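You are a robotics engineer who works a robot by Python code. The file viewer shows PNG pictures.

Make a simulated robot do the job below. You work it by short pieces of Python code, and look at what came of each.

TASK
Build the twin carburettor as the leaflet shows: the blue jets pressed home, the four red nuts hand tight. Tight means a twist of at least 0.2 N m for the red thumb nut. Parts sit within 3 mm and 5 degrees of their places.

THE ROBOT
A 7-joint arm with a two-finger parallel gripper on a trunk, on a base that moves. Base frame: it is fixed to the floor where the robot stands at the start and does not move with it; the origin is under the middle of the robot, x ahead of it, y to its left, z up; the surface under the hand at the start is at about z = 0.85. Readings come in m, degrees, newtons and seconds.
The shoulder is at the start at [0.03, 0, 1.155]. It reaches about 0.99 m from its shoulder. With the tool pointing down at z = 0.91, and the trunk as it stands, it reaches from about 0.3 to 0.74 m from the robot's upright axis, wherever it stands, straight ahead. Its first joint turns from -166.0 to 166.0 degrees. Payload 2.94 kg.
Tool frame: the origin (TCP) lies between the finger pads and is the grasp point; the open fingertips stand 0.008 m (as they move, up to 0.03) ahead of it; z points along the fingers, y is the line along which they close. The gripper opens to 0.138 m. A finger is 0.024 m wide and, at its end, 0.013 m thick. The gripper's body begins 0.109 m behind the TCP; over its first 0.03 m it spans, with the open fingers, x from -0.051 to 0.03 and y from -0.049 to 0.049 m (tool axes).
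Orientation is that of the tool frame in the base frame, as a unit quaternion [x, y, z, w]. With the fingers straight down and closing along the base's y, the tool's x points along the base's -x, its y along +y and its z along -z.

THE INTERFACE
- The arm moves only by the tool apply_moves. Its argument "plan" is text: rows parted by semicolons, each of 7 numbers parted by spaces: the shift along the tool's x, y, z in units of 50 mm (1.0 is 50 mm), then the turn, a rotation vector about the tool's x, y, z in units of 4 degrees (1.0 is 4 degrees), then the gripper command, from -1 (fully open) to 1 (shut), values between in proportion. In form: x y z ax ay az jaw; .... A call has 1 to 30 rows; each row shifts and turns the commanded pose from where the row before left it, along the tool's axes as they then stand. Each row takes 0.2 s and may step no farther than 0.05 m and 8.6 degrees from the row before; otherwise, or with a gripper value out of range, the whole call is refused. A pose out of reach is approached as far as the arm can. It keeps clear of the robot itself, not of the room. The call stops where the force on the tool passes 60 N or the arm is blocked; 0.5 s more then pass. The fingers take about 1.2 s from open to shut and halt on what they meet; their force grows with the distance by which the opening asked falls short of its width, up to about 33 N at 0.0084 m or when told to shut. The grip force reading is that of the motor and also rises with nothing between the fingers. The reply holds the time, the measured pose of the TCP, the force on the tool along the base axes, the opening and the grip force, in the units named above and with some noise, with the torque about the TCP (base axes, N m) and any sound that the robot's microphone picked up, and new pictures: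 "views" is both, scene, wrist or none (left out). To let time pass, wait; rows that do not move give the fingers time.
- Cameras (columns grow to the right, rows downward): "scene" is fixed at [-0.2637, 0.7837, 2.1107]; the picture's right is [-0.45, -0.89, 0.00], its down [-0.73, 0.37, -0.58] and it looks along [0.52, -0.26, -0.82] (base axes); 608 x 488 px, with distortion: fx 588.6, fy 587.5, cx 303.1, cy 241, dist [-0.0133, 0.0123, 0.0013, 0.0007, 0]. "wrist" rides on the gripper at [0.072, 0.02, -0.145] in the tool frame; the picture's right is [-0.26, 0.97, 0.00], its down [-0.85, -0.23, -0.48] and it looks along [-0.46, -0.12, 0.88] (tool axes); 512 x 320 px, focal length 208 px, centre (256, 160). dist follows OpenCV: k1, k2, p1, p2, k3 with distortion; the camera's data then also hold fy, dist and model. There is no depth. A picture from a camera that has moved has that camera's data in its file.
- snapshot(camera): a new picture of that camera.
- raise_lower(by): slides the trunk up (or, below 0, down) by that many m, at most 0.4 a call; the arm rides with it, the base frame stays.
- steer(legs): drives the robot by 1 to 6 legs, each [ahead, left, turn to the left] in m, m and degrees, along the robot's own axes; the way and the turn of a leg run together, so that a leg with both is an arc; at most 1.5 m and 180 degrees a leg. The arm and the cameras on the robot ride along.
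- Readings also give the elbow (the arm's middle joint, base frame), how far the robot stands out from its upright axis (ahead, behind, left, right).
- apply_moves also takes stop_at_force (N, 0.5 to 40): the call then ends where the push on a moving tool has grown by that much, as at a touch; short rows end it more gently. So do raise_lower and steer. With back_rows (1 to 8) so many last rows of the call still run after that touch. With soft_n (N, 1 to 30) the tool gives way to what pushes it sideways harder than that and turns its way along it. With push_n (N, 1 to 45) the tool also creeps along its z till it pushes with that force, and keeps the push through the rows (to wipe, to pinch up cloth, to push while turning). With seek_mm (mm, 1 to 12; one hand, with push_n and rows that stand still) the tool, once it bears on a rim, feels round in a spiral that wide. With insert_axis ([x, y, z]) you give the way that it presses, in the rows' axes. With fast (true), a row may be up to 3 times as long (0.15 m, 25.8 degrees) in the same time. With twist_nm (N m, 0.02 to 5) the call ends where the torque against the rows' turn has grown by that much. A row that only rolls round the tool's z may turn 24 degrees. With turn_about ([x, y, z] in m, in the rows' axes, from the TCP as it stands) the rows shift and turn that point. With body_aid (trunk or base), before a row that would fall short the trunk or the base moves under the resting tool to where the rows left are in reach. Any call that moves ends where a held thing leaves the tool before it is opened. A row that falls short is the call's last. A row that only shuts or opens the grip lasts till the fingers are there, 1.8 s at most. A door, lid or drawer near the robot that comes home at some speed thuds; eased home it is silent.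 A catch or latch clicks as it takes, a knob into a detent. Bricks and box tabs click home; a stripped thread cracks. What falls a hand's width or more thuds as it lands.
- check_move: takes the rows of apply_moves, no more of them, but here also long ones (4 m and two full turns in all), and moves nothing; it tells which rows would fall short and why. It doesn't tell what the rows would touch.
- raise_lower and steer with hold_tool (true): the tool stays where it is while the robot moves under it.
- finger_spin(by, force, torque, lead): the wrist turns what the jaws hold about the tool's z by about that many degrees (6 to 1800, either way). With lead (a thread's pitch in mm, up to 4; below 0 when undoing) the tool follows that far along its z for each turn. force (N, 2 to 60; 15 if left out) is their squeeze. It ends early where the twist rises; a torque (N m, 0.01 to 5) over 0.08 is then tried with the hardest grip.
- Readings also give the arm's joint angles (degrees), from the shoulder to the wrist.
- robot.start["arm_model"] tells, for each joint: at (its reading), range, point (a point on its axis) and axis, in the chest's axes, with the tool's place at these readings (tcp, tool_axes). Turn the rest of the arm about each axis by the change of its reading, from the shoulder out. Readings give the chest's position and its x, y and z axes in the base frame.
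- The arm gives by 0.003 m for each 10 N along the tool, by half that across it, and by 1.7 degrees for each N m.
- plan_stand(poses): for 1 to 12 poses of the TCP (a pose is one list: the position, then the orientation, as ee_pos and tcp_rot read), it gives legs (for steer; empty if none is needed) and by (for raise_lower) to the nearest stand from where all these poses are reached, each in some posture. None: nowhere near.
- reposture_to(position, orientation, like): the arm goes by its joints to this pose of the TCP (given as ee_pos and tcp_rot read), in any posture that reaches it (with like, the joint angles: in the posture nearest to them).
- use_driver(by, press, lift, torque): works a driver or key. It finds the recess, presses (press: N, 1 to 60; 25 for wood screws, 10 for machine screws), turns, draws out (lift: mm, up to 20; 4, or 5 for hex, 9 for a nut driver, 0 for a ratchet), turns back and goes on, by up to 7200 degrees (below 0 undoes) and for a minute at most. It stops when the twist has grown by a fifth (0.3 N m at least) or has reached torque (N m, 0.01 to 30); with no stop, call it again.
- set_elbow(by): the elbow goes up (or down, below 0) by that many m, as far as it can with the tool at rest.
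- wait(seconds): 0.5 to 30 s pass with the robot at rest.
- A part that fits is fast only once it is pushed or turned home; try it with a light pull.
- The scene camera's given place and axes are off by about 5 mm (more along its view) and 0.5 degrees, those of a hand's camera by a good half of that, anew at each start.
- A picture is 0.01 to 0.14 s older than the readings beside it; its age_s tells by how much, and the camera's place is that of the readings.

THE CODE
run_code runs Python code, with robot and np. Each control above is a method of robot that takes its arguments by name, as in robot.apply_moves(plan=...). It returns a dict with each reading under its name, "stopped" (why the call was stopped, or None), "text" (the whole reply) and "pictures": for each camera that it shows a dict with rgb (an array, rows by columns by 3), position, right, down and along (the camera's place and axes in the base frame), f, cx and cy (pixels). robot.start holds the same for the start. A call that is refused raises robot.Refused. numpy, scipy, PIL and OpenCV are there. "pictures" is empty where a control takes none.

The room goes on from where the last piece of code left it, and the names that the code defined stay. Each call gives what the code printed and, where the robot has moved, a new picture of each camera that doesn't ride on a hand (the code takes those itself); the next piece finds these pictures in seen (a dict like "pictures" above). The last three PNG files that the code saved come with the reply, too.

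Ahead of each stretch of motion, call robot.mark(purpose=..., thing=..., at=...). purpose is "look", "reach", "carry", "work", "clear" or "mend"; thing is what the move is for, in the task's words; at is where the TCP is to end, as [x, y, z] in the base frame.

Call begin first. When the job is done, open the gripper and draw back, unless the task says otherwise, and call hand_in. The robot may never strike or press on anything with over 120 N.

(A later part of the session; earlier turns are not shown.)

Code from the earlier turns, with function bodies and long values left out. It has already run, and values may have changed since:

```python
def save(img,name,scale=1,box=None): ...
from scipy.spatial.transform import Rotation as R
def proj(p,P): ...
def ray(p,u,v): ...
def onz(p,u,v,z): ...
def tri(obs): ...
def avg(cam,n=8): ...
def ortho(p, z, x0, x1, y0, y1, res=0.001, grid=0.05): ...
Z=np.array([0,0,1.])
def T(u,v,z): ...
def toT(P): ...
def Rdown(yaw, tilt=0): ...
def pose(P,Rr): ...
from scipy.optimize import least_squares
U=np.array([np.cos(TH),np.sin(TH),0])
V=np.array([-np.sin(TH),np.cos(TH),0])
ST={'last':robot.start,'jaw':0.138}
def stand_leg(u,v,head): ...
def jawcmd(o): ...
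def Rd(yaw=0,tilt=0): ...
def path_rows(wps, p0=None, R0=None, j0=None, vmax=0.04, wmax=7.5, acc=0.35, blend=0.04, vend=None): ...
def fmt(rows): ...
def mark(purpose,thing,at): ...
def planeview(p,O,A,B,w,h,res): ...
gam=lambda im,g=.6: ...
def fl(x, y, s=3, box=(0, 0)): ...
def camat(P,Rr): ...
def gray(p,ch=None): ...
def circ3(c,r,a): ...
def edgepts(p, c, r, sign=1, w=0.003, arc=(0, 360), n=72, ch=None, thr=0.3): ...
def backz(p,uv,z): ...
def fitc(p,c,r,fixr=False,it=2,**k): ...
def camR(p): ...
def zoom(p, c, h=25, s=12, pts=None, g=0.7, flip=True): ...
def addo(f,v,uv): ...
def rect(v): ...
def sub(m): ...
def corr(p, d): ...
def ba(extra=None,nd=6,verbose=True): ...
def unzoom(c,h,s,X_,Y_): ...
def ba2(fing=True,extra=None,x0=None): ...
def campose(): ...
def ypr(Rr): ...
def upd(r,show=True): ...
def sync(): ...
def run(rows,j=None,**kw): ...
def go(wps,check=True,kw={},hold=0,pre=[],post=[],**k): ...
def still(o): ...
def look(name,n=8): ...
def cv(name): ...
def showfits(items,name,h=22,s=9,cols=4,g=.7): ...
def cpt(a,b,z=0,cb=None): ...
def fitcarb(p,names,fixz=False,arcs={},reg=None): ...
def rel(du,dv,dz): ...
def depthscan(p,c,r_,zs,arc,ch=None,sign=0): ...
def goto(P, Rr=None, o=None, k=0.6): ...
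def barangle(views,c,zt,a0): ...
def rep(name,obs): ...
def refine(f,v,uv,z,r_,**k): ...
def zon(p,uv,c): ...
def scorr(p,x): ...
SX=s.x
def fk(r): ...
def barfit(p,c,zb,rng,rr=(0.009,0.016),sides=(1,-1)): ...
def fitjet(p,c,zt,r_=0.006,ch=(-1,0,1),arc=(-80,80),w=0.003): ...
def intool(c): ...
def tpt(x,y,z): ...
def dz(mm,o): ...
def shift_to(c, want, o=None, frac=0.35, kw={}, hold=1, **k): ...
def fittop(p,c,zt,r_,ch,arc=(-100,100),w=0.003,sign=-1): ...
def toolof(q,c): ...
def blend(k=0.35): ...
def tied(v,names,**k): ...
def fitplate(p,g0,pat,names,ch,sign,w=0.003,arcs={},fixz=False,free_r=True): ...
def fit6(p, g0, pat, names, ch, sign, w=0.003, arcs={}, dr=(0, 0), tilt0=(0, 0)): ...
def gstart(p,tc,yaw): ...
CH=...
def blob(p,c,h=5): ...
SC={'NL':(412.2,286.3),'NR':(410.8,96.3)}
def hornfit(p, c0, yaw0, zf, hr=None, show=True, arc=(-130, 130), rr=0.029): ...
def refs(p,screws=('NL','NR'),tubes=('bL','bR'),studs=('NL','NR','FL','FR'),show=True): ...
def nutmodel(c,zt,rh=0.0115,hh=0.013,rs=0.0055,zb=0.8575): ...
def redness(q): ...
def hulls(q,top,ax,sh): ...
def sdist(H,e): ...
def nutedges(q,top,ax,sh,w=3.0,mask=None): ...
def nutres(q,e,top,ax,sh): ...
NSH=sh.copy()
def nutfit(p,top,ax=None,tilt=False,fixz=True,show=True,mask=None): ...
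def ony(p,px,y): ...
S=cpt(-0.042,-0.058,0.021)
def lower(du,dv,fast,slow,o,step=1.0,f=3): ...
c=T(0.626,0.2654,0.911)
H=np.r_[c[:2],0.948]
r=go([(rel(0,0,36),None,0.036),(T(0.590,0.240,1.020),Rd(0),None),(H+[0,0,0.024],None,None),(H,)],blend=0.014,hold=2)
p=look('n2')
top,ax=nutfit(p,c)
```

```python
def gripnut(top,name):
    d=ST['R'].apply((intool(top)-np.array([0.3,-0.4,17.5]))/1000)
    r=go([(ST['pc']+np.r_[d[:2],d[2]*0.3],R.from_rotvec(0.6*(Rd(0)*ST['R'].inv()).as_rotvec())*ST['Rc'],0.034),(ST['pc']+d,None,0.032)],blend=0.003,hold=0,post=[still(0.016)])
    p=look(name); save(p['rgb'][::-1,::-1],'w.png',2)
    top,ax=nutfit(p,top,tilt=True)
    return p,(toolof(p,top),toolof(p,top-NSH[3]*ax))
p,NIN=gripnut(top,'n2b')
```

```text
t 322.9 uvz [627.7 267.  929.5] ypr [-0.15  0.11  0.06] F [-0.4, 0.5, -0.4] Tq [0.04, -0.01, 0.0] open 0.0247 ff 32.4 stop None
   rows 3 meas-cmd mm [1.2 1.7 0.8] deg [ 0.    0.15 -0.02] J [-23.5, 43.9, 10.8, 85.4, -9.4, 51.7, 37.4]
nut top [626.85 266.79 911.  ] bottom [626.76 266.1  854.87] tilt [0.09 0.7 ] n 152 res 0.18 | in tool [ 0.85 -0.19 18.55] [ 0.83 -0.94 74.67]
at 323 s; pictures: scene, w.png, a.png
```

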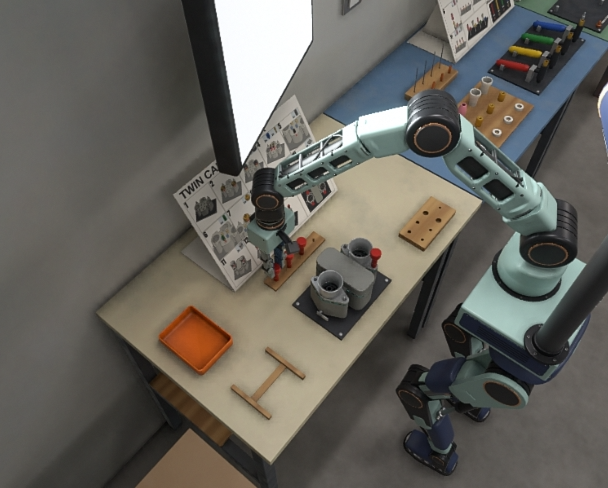

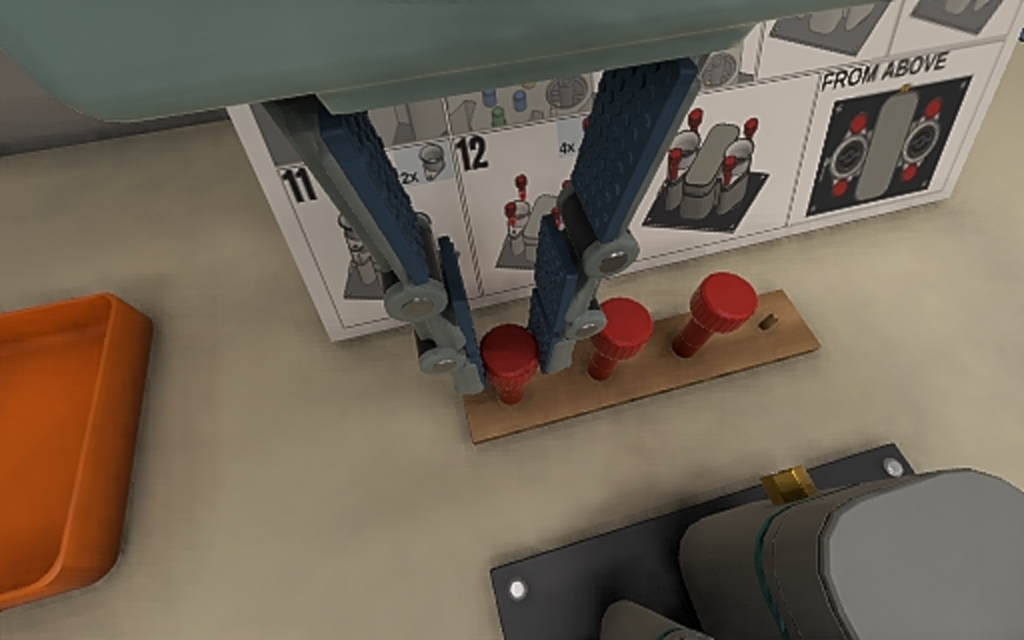

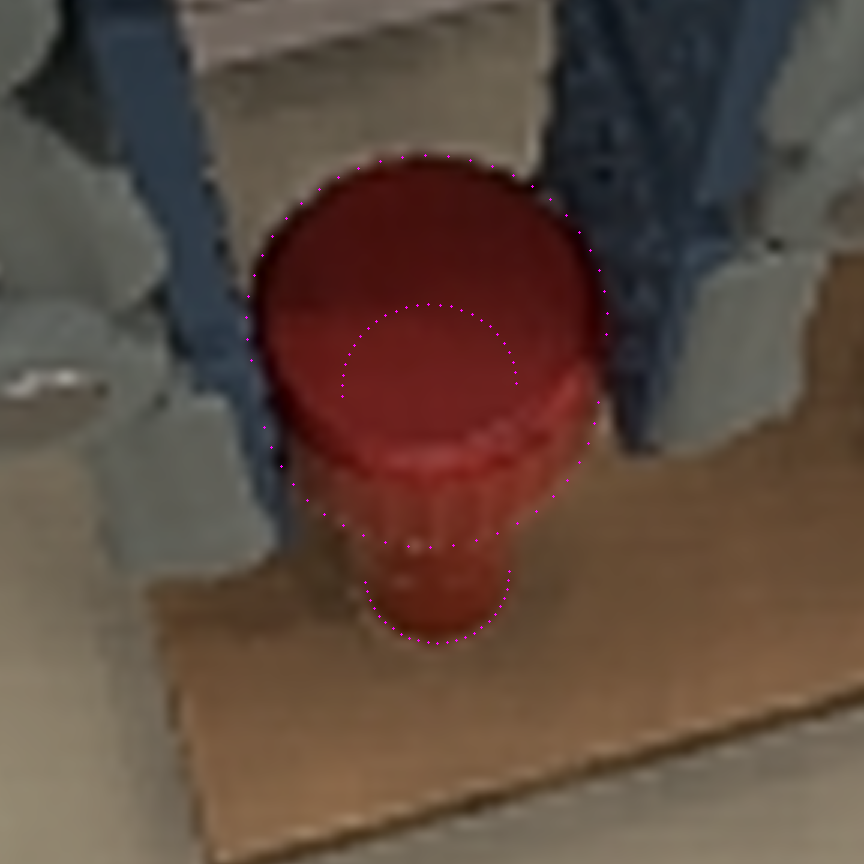

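```python
S=cpt(0.042,0.058,0.021); H=S+[0,0,0.010+NIN[1][2]/1000]+(NIN[1][0]*U-NIN[1][1]*V)/1000
mark('carry','red nut',H-[0,0,0.016])
r=go([(rel(0,0,50),None,None),(T(0.565,0.252,1.048),None,None),(np.r_[H[:2],1.050]+0.002*U,None,None),(H,)],blend=0.016,hold=3,acc=0.3)
p=look('n2c'); save(p['rgb'][::-1,::-1],'w.png',3)
o=refs(p,screws=('NR',),tubes=('bL',),studs=('NL','FL','FR'))
top,ax=nutfit(p,tpt(*NIN[0]),tilt=True)
print('stud',toT(S)*1000)
```

```text
t 325.2 uvz [ 519.5  248.6 1039.6] ypr [-0.06  0.18  0.01] F [-0.22, -0.22, -0.47] Tq [0.01, -0.02, 0.01] open 0.0247 ff 32.7 stop None
   rows 11 meas-cmd mm [ 0.  -1.1  2.6] deg [-0.05  0.22  0.08] J [-24.6, 21.1, 13.5, 103.8, -5.7, 55.9, 40.5]
screw NR [-1.12 -0.48] 0.0036 0.1
tube bL [ 0.07 -0.3 ] 0.0047 0.08
nut top [ 519.67  248.24 1021.02] bottom [512.63 248.51 965.34] tilt [ 7.19 -0.27] n 121 res 0.26 | in tool [-0.19 -0.36 18.55] [ 6.68 -0.12 74.25]
stud [518.67366931 248.72756836 952.3       ]
at 325 s; pictures: scene, w.png, b.png, a.png
```

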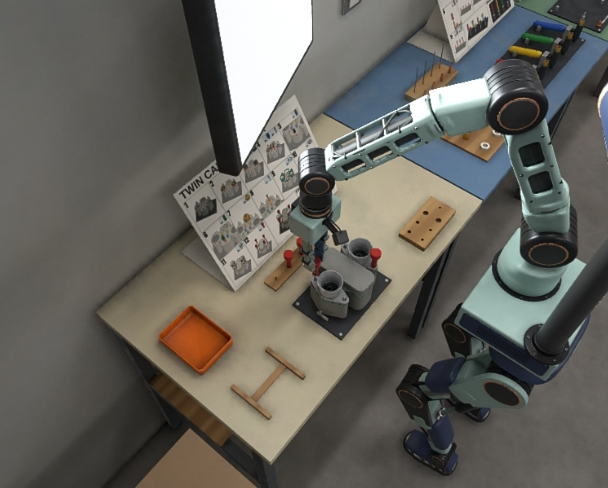

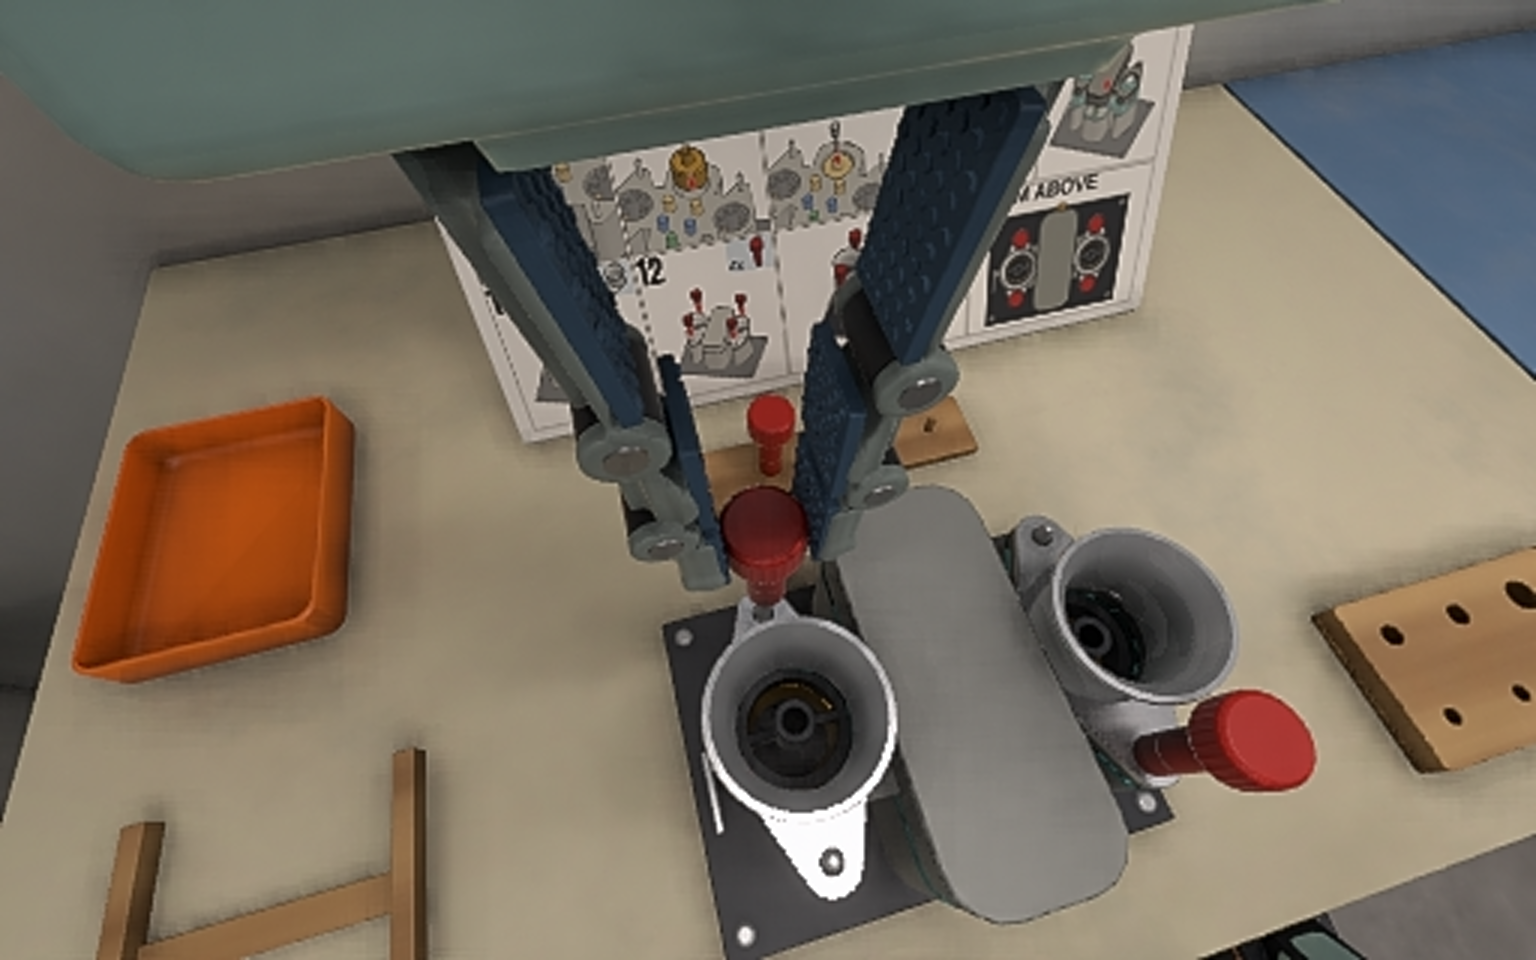

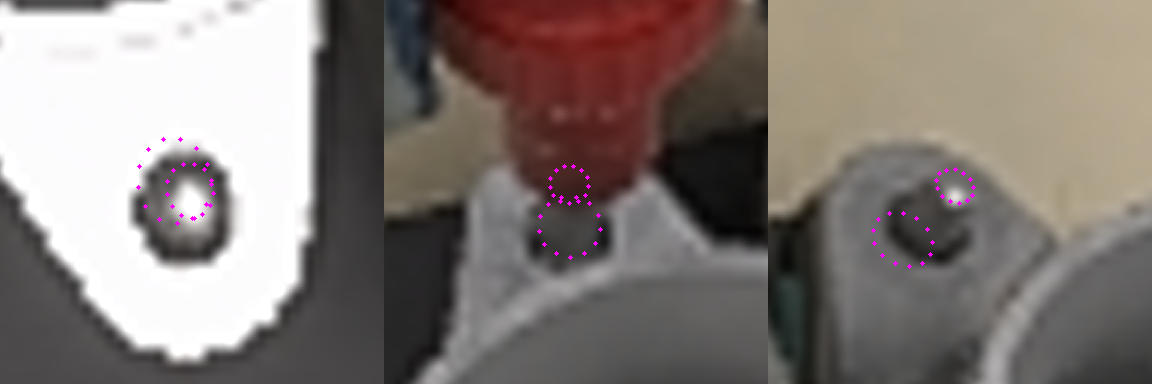

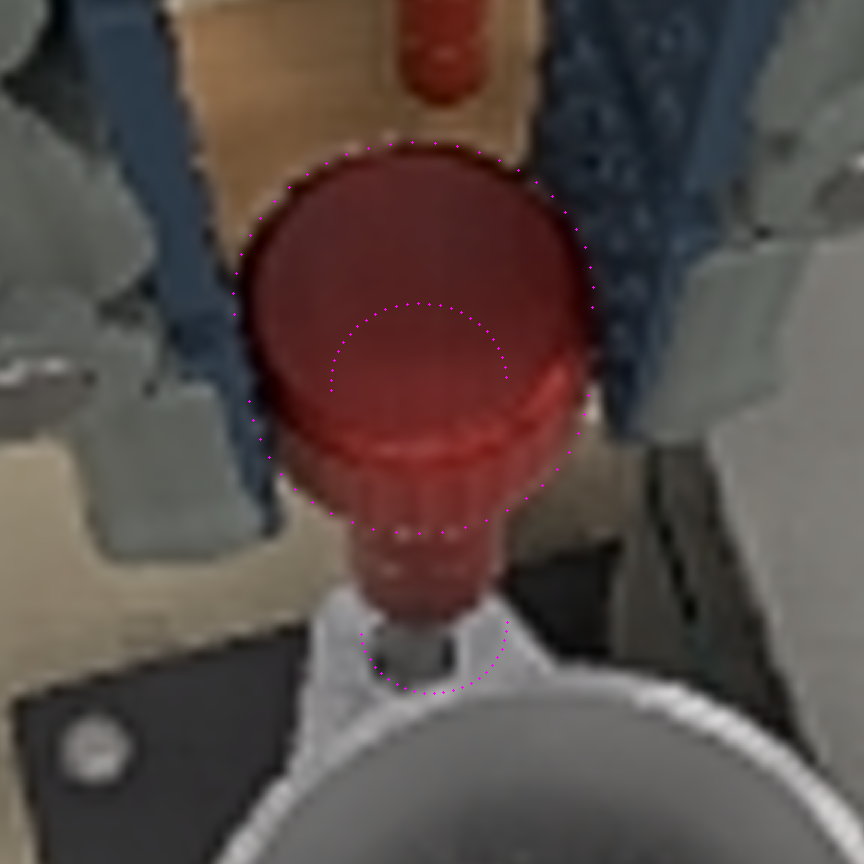

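```python
def shownut(p,top,bot,h=36,s=12):
    ax=(top-bot)/np.linalg.norm(top-bot); H1,H2=hulls(p,top,ax,NSH); return zoom(p,proj(p,top-0.025*ax),h=h,s=s,pts=np.vstack([H1.points[H1.vertices],H2.points[H2.vertices]]),g=0.9)
save(shownut(p,tpt(*NIN[0]),tpt(*NIN[1])),'a.png',1)
print('bottom',toT(tpt(*NIN[1]))*1000)
S1=cpt(-0.042,-0.058,0)
t1,a1=nutfit(p,np.r_[S1[:2],0.9984],fixz=False,show=False)
X,res=tri([(p,*proj(p,t1)),(cv('n1f'),*proj(cv('n1f'),T(0.43312,0.13439,0.9983)))]); print(toT(X)*1000,res)
save(shownut(p,t1,t1-NSH[3]*Z,h=42,s=11),'b.png',1)
save(zoom(p,proj(p,np.r_[S1[:2],0.945]),h=20,s=22,g=0.7),'c.png',1)
```

```text
bottom [518.4808628  247.67801753 964.90118956]
nut top [ 433.58  134.75 1000.35] bottom [433.58 134.75 944.22] tilt [0. 0.] n 165 res 0.12 | in tool [  85.74 -113.94   39.48] [  85.56 -113.95   95.6 ]
[433.14275542 134.12935558 999.06155442] [0.4, 0.4]
at 325 s; pictures: a.png, b.png, c.png
```

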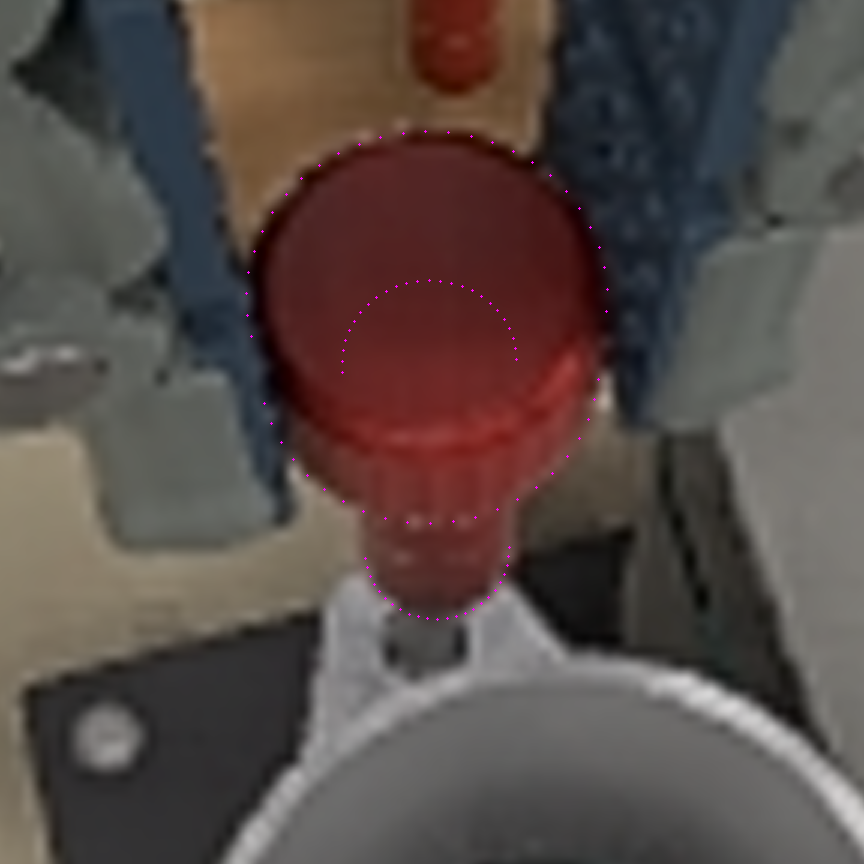

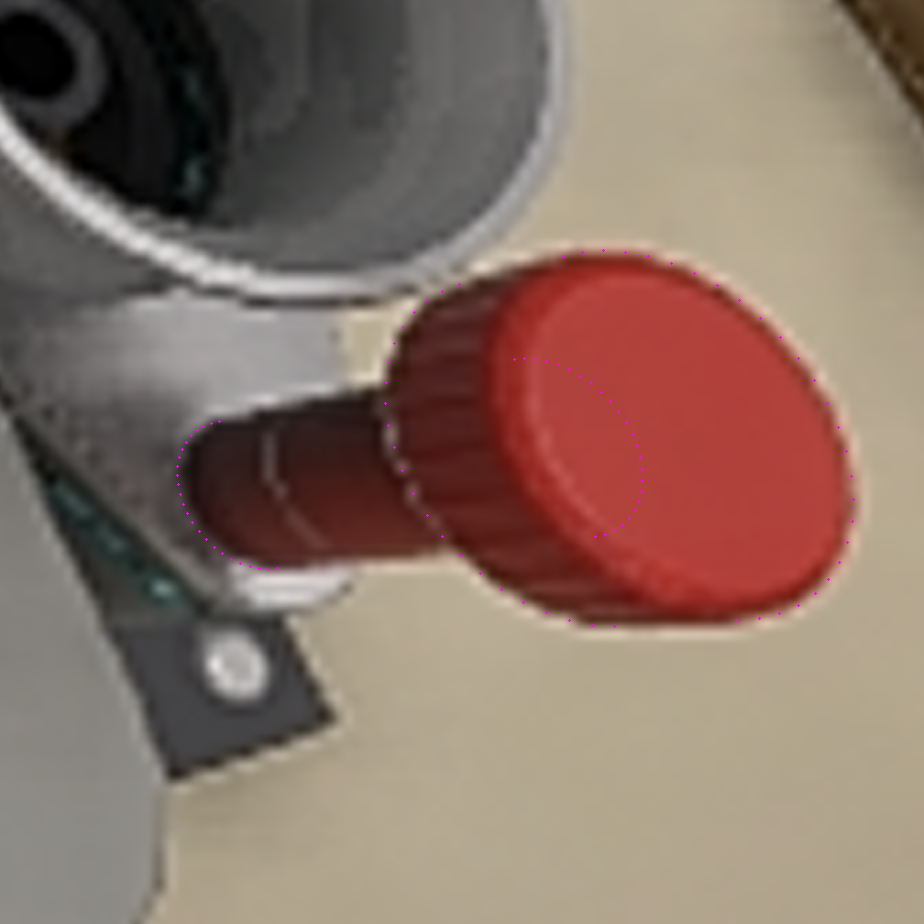

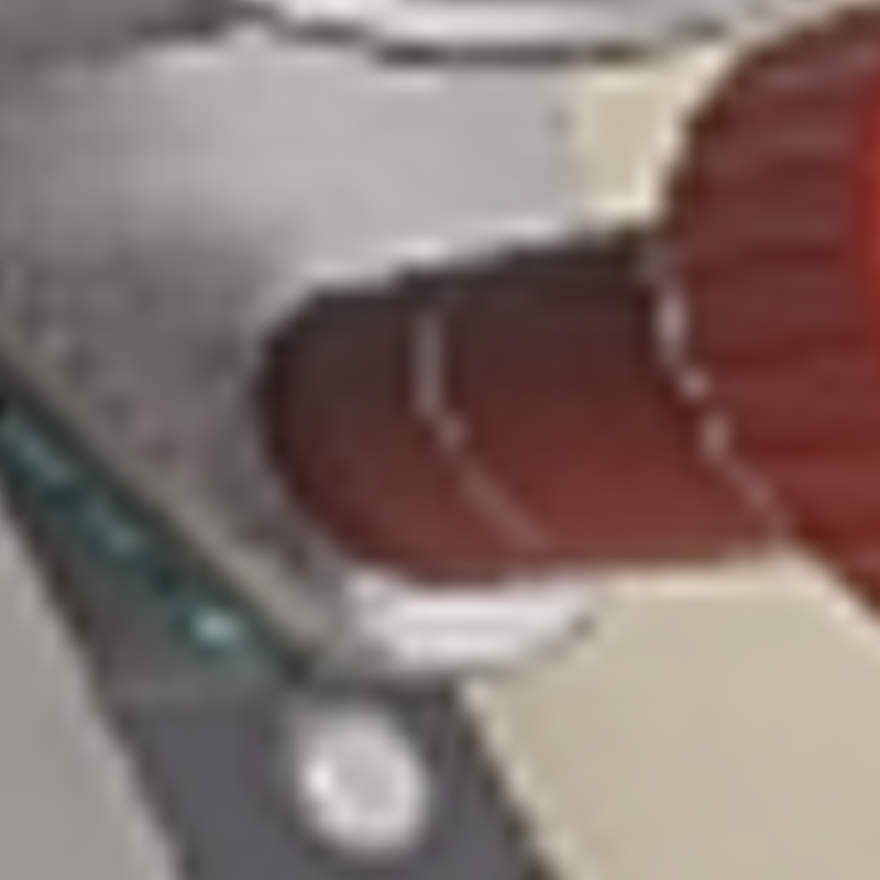

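```python
r=lower(-0.7,0.8,12,10,0.016)
p=look('n2d'); save(p['rgb'][::-1,::-1],'w.png',2)
save(shownut(p,tpt(*NIN[0]),tpt(*NIN[1])),'a.png',1)
print('bottom',toT(tpt(*NIN[1]))*1000)
```

```text
t 327.7 uvz [ 520.1  249.3 1020.3] ypr [-0.16  0.29  0.06] F [0.1, -0.1, -0.3] Tq [-0.06, 0.01, 0.05] open 0.0247 ff 32.4 stop stopped in row 10: the force on the tool changed by as much as was asked; the commanded pose now lies on the row's line, as far along as the tool got
   > stopped in row 10: the force on the tool changed by as much as was asked; the commanded pose now lies on the row's line, as far along as the tool got
   rows 16 meas-cmd mm [ 1.3 -1.2  5.3] deg [ 0.01  0.34 -0.03] J [-24.9, 22.6, 13.3, 104.9, -6.1, 53.4, 41.0]
bottom [518.87573716 248.46173437 945.6393331 ]
at 328 s; pictures: scene, w.png, a.png
```

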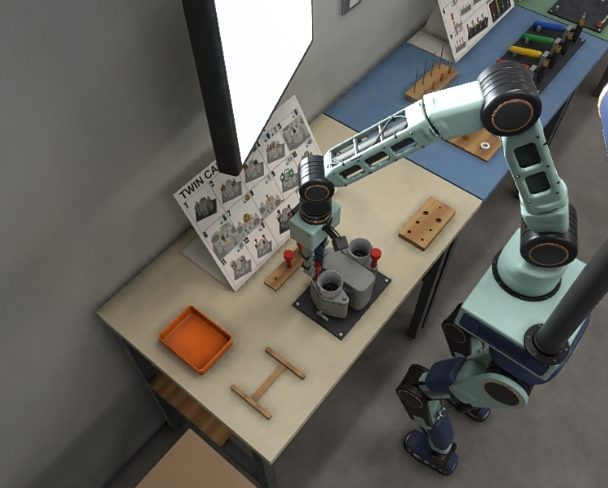

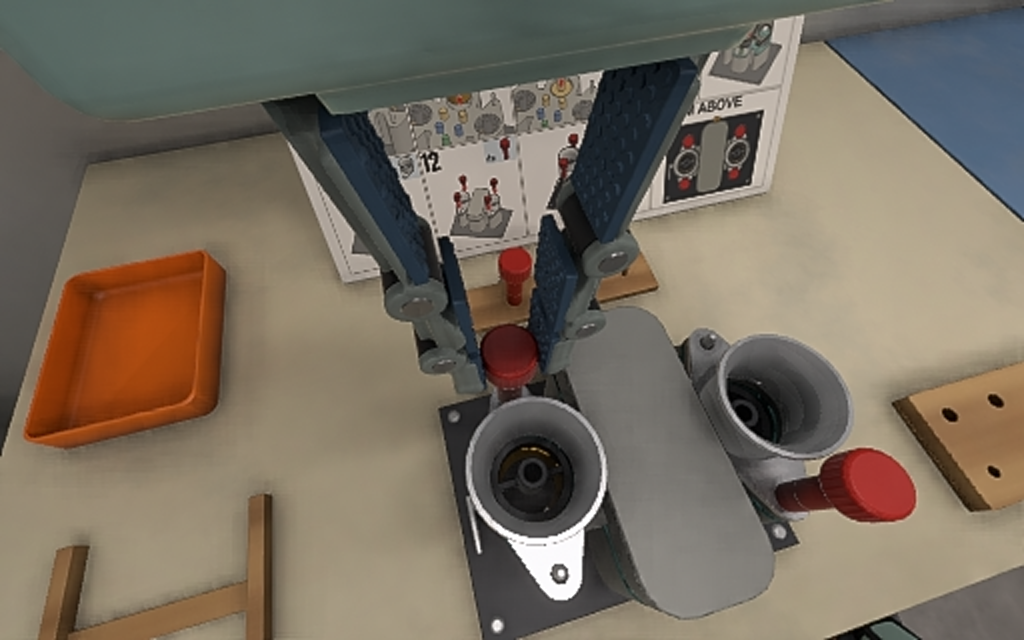

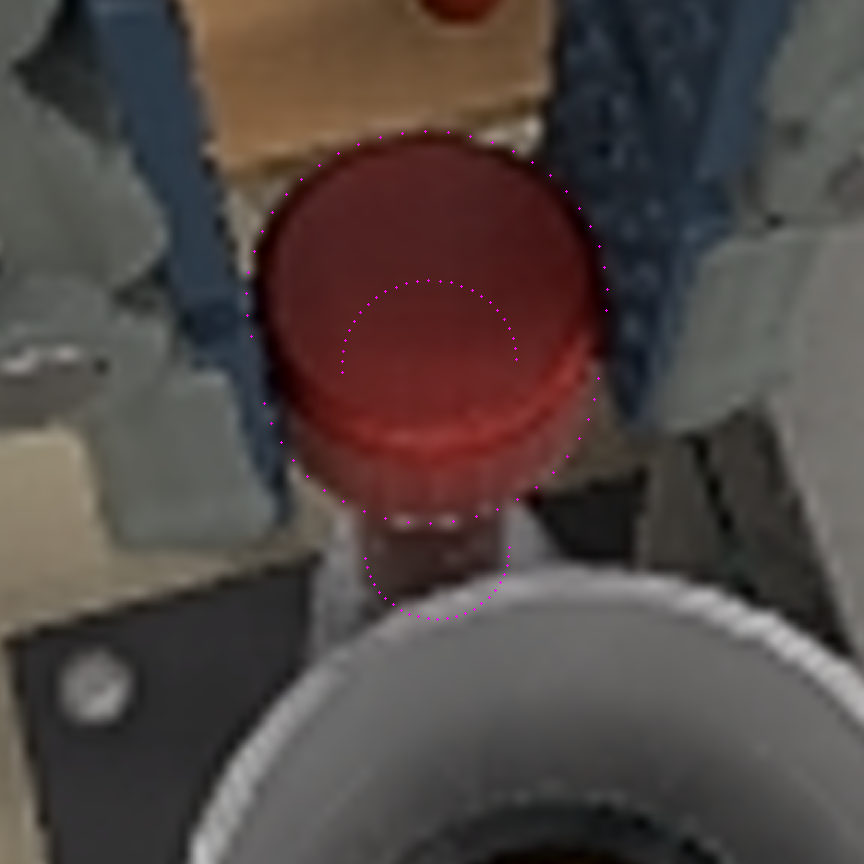

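```python
mark('work','red nut',ST['p']-[0,0,0.004])
r=robot.finger_spin(by=1800,force=15,torque=0.3,lead=1.0); upd(r); sync(); ST['jaw']=r['opening']; print(r['joint angles'])
p=look('n2e'); save(p['rgb'][::-1,::-1],'w.png',3)
```

```text
t 385.4 uvz [ 516.2  249.8 1017.1] ypr [-1.7113e+02 -1.1000e-01 -8.1000e-01] F [-0.17, -0.19, 0.01] Tq [-0.03, 0.01, -0.04] open 0.0379 ff 0.0 stop None
   > fingers rolled: 1070.0
   > strokes: 7
[-84.6, 40.0, -67.3, 105.8, 42.3, 63.7, 172.3]
at 385 s; pictures: scene, w.png
```

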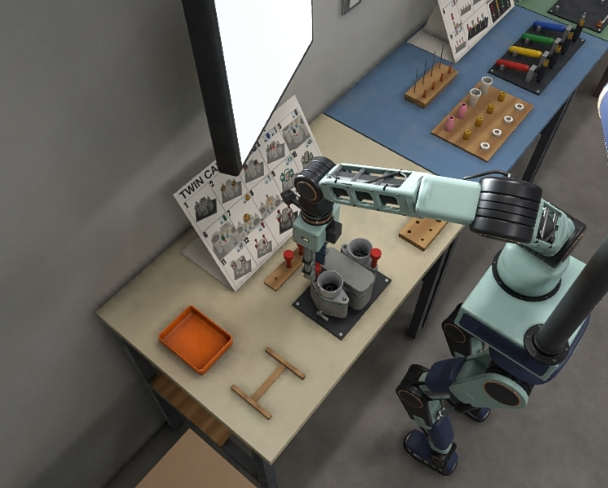

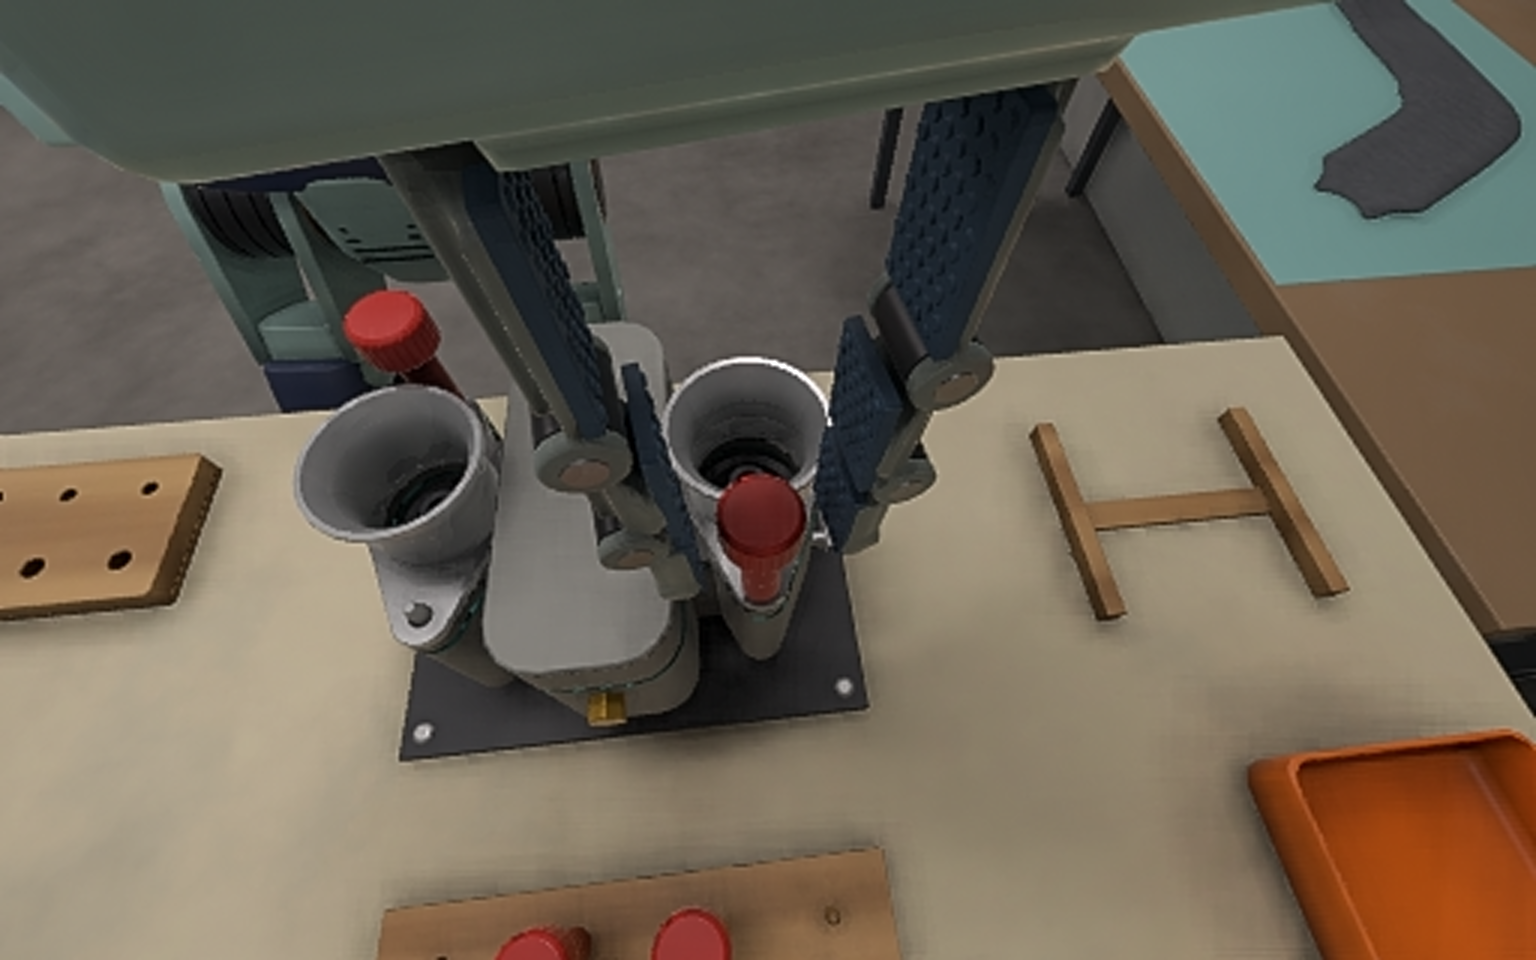

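```python
print(r['text'])
top,ax=nutfit(p,S+[0,0,0.047])
rows=[np.r_[0,0,0,0,0,-6,jawcmd(0.037)]]*10
print(robot.check_move(plan=fmt(rows))['text'])
```

```text
time_s: 385.4
ee_pos: [0.3666, 0.4416, 1.0164]
tcp_rot: [0.957, 0.289, -0.004, -0.006]
force: [1.2, 0.0, -0.4]
mean force: [-0.17, -0.19, 0.01]
torque: [-0.03, 0.01, -0.04]
opening: 0.0379
finger_force: 0.0
joint angles: [-84.6, 40.0, -67.3, 105.8, 42.3, 63.7, 172.3]
elbow: [0.0909, 0.2739, 1.4237]
trunk travel left (down, up): [-0.376, 0.078]
robot x, y, heading: [0.113, 0.0256, 24.6]
stands out: [0.506, 0.283, 0.324, 0.283]
chest position: [0.1098, 0.0241, 1.1549]
chest axes: [[0.91, 0.4146, 0.0], [-0.4146, 0.91, 0.0], [0.0, 0.0, 1.0]]
fingers rolled: 1070.0
strokes: 7
nut top [513.51 249.96 999.3 ] bottom [513.51 249.96 943.17] tilt [0. 0.] n 146 res 0.23 | in tool [-2.62 -0.29 17.84] [-2.51  0.51 73.97]
every row is in reach
at 385 s; pictures: scene, a.png
```

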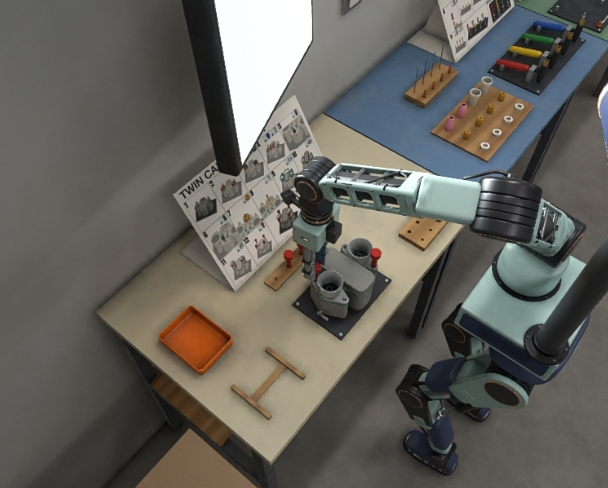

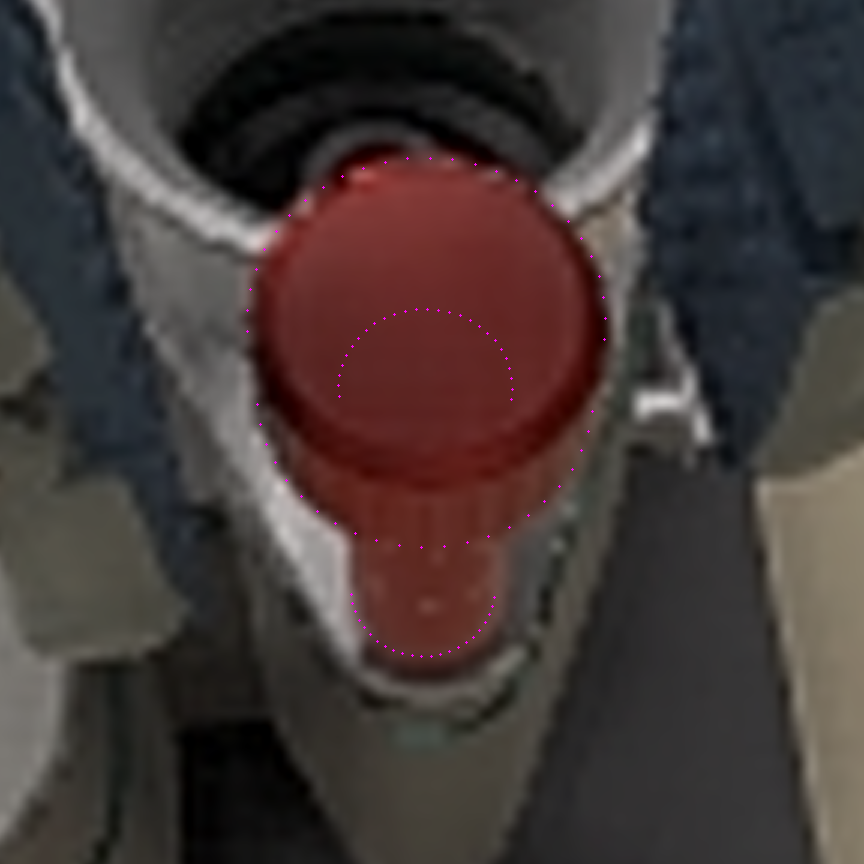

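```python
SC.update({'FR':(541,95.3),'FL':(542.4,285.3)})
o=refs(p,screws=('FR','FL'),tubes=(),studs=('FR',))
def rimfit(q,k,z=0.9785,arc=(0,360)):
    c0=cpt(*CH[k][:2]); c0[2]=z; c,r_,e,res=fitc(q,c0+OFF,0.0292,w=0.002,sign=-1,arc=arc,it=3); print('rim',k,(toT(c-c0)*1000).round(2),round(r_*1000,2),round(res,2),len(e)); return c,e
OFF=-0.003*U
c1,e1=rimfit(p,'bL'); c2,e2=rimfit(p,'bR')
OFF=0*U
for nm in ['n2d','n2c']:
    rimfit(cv(nm),'bL'); rimfit(cv(nm),'bR')
save(zoom(p,proj(p,S+[0,0,0.03]),h=60,s=9,pts=e1,g=0.7),'a.png',1)
sc=scorr(avg('scene'),SX)
save(zoom(sc,proj(sc,cpt(0,0,0.04)),h=50,s=10,flip=False,g=0.8),'c.png',1)
```

```text
screw FR [-1.32  0.58] 0.0055 0.94
screw FL [-1.26 -0.65] 0.0052 1.33
rim bL [-3.8  -0.56  0.  ] 28.09 0.84 24
rim bR [-5.34  0.79  0.  ] 28.94 0.19 52
rim bL [-0.21  0.44  0.  ] 28.98 0.11 63
rim bR [ 0.59 -0.64  0.  ] 29.54 0.24 39
rim bL [-1.59  0.46  0.  ] 29.24 0.12 58
rim bR [-0.56 -0.16  0.  ] 28.59 0.13 40
at 385 s; pictures: b.png, a.png, c.png
```

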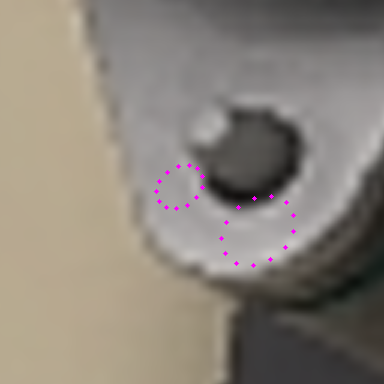

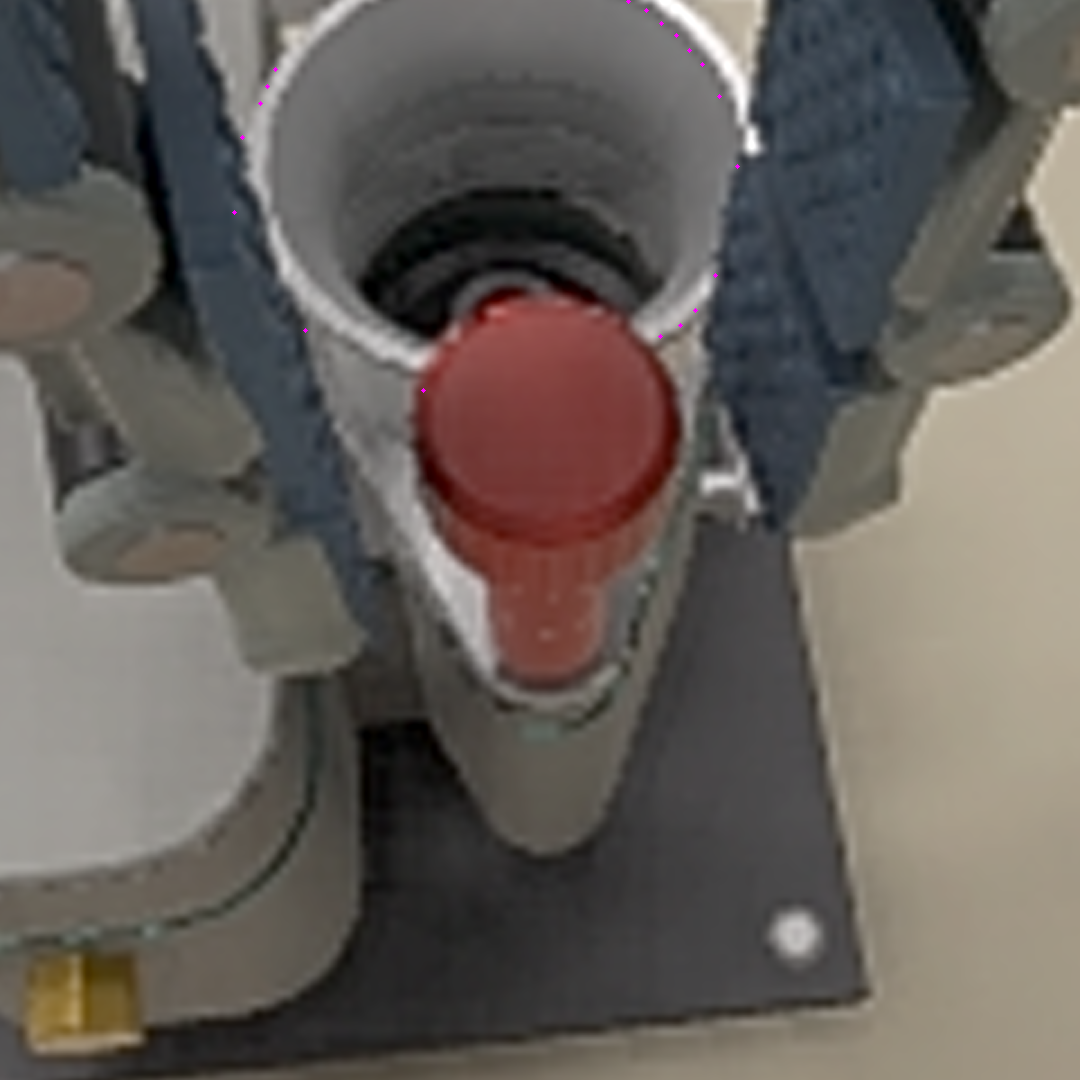

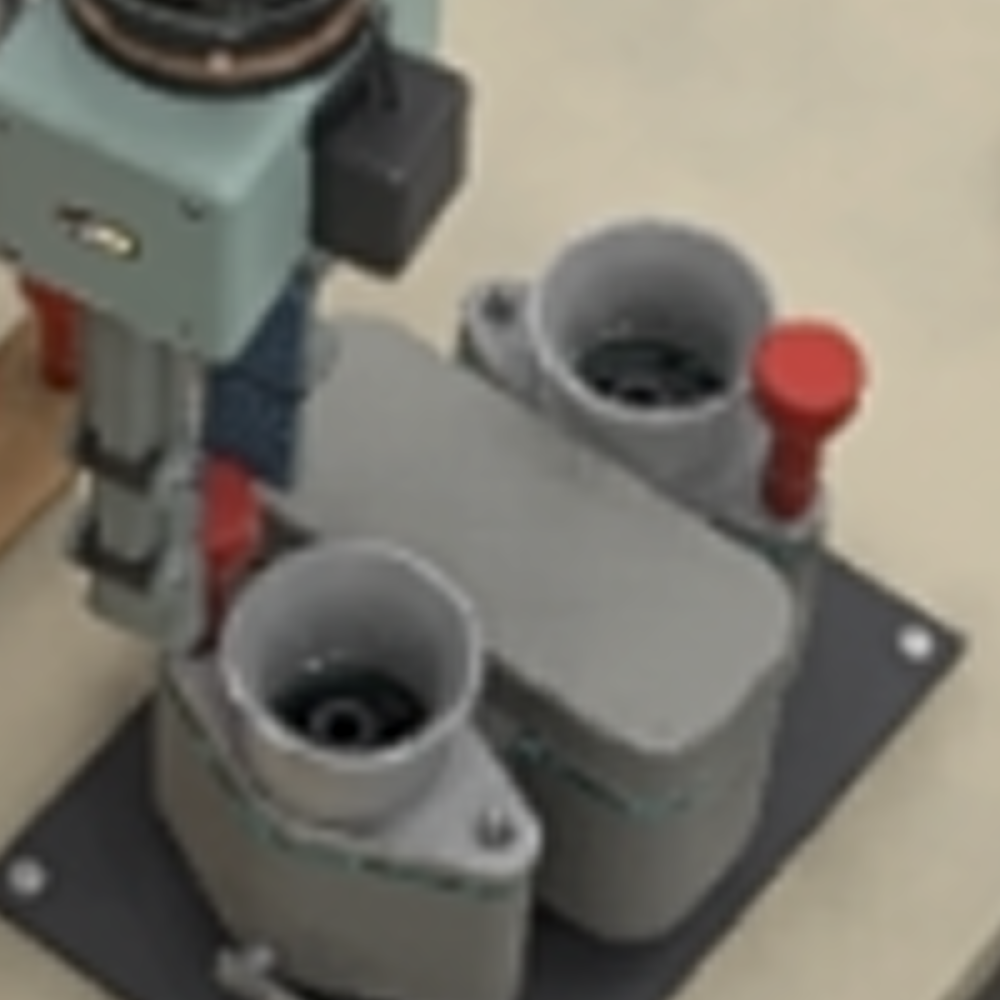

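```python
def adj(q,x):
    q2=dict(q); Rr=R.from_rotvec(np.array(x[3:6])*1e-3); pivot=q['tcp']
    q2['position']=pivot+Rr.apply(q['position']-pivot)+np.array(x[:3])*1e-3
    for k in ('right','down','along'): q2[k]=Rr.apply(q[k])
    q2['tcp']=q['tcp']+np.array(x[:3])*1e-3; q2['Rt']=Rr*q['Rt']
    return q2
def spot(q,P,rad=0.0035):
    c,r_,e,res=fitc(q,P,rad,w=0.003,sign=-1,it=3); return proj(q,c),r_,res
def pnp(q,screws,rims=('bL','bR'),x0=np.zeros(6),extra=[]):
    x=np.array(x0,float)
    for it in range(2):
        qa=adj(q,x); ob=[]
        for k in screws:
            P=T(SC[k][0]/1000,SC[k][1]/1000,0.854); uv,r_,res=spot(qa,P); ob.append((P,uv))
        ob+=extra
        E={}
        for k in rims:
            c0=cpt(*CH[k][:2]); c0[2]=0.9785; c,r_,e,res=fitc(qa,c0,0.0292,w=0.002,sign=0,ch=None,it=1,fixr=True); E[k]=(c0,e)
        def f(x):
            qa=adj(q,x); out=[(proj(qa,P)-uv)*3 for P,uv in ob]
            for k,(c0,e) in E.items(): out.append((np.linalg.norm((backz(qa,e,0.9785)-c0)[:,:2],axis=1)-0.0292)*1000*0.25)
            return np.concatenate(out+[x[:3]*0.1,x[3:]*0.1])
        s=least_squares(f,x,loss='soft_l1',f_scale=0.5); x=s.x
    print('pose fix mm',toT(x[:3]).round(2),'deg',np.degrees(toT(x[3:])*1e-3).round(2),'res',s.fun[:2*len(ob)].round(1)/3)
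    return adj(q,x)
q0=adj(p,np.r_[5*U,0,0,0])
st=cpt(0.042,-0.058,0.021); uvs=blob(q0,proj(q0,st),2)
qa=pnp(p,('FR','FL'),x0=np.r_[5*U,0,0,0],extra=[(st,uvs)])
ims=[]
def overlay(q,k,z):
    b=cpt(*CH[k][:2]); b[2]=z; return shownut(q,b+NSH[3]*Z,b,h=30,s=13)
save(np.hstack([overlay(qa,'FL',0.9423),overlay(qa,'FL',0.9463)]),'a.png',1)
qe=pnp(cv('n1e'),('NL','NR')); qf=pnp(cv('n1f'),('NL','NR')); qd=pnp(cv('n1d'),('NL','NR'))
save(np.hstack([overlay(qe,'NR',0.9443),overlay(qf,'NR',0.9423)]),'b.png',1)
```

```text
pose fix mm [ 3.78  0.77 -1.66] deg [-0.8  -0.48  0.17] res [-0.         -0.06666667  0.23333333 -0.06666667 -0.33333333  0.1       ]
pose fix mm [ 0.05 -0.1  -0.33] deg [ 0.23 -0.18 -0.02] res [-0.13333333 -0.          0.63333333 -0.06666667]
pose fix mm [ 1.62 -0.63  0.38] deg [-0.09  0.04 -0.16] res [-0.03333333 -0.03333333 -0.         -0.        ]
pose fix mm [-1.38 -0.21 -0.73] deg [ 0.13 -0.13 -0.02] res [-0.13333333 -0.          0.33333333 -0.06666667]
at 385 s; pictures: a.png, b.png
```

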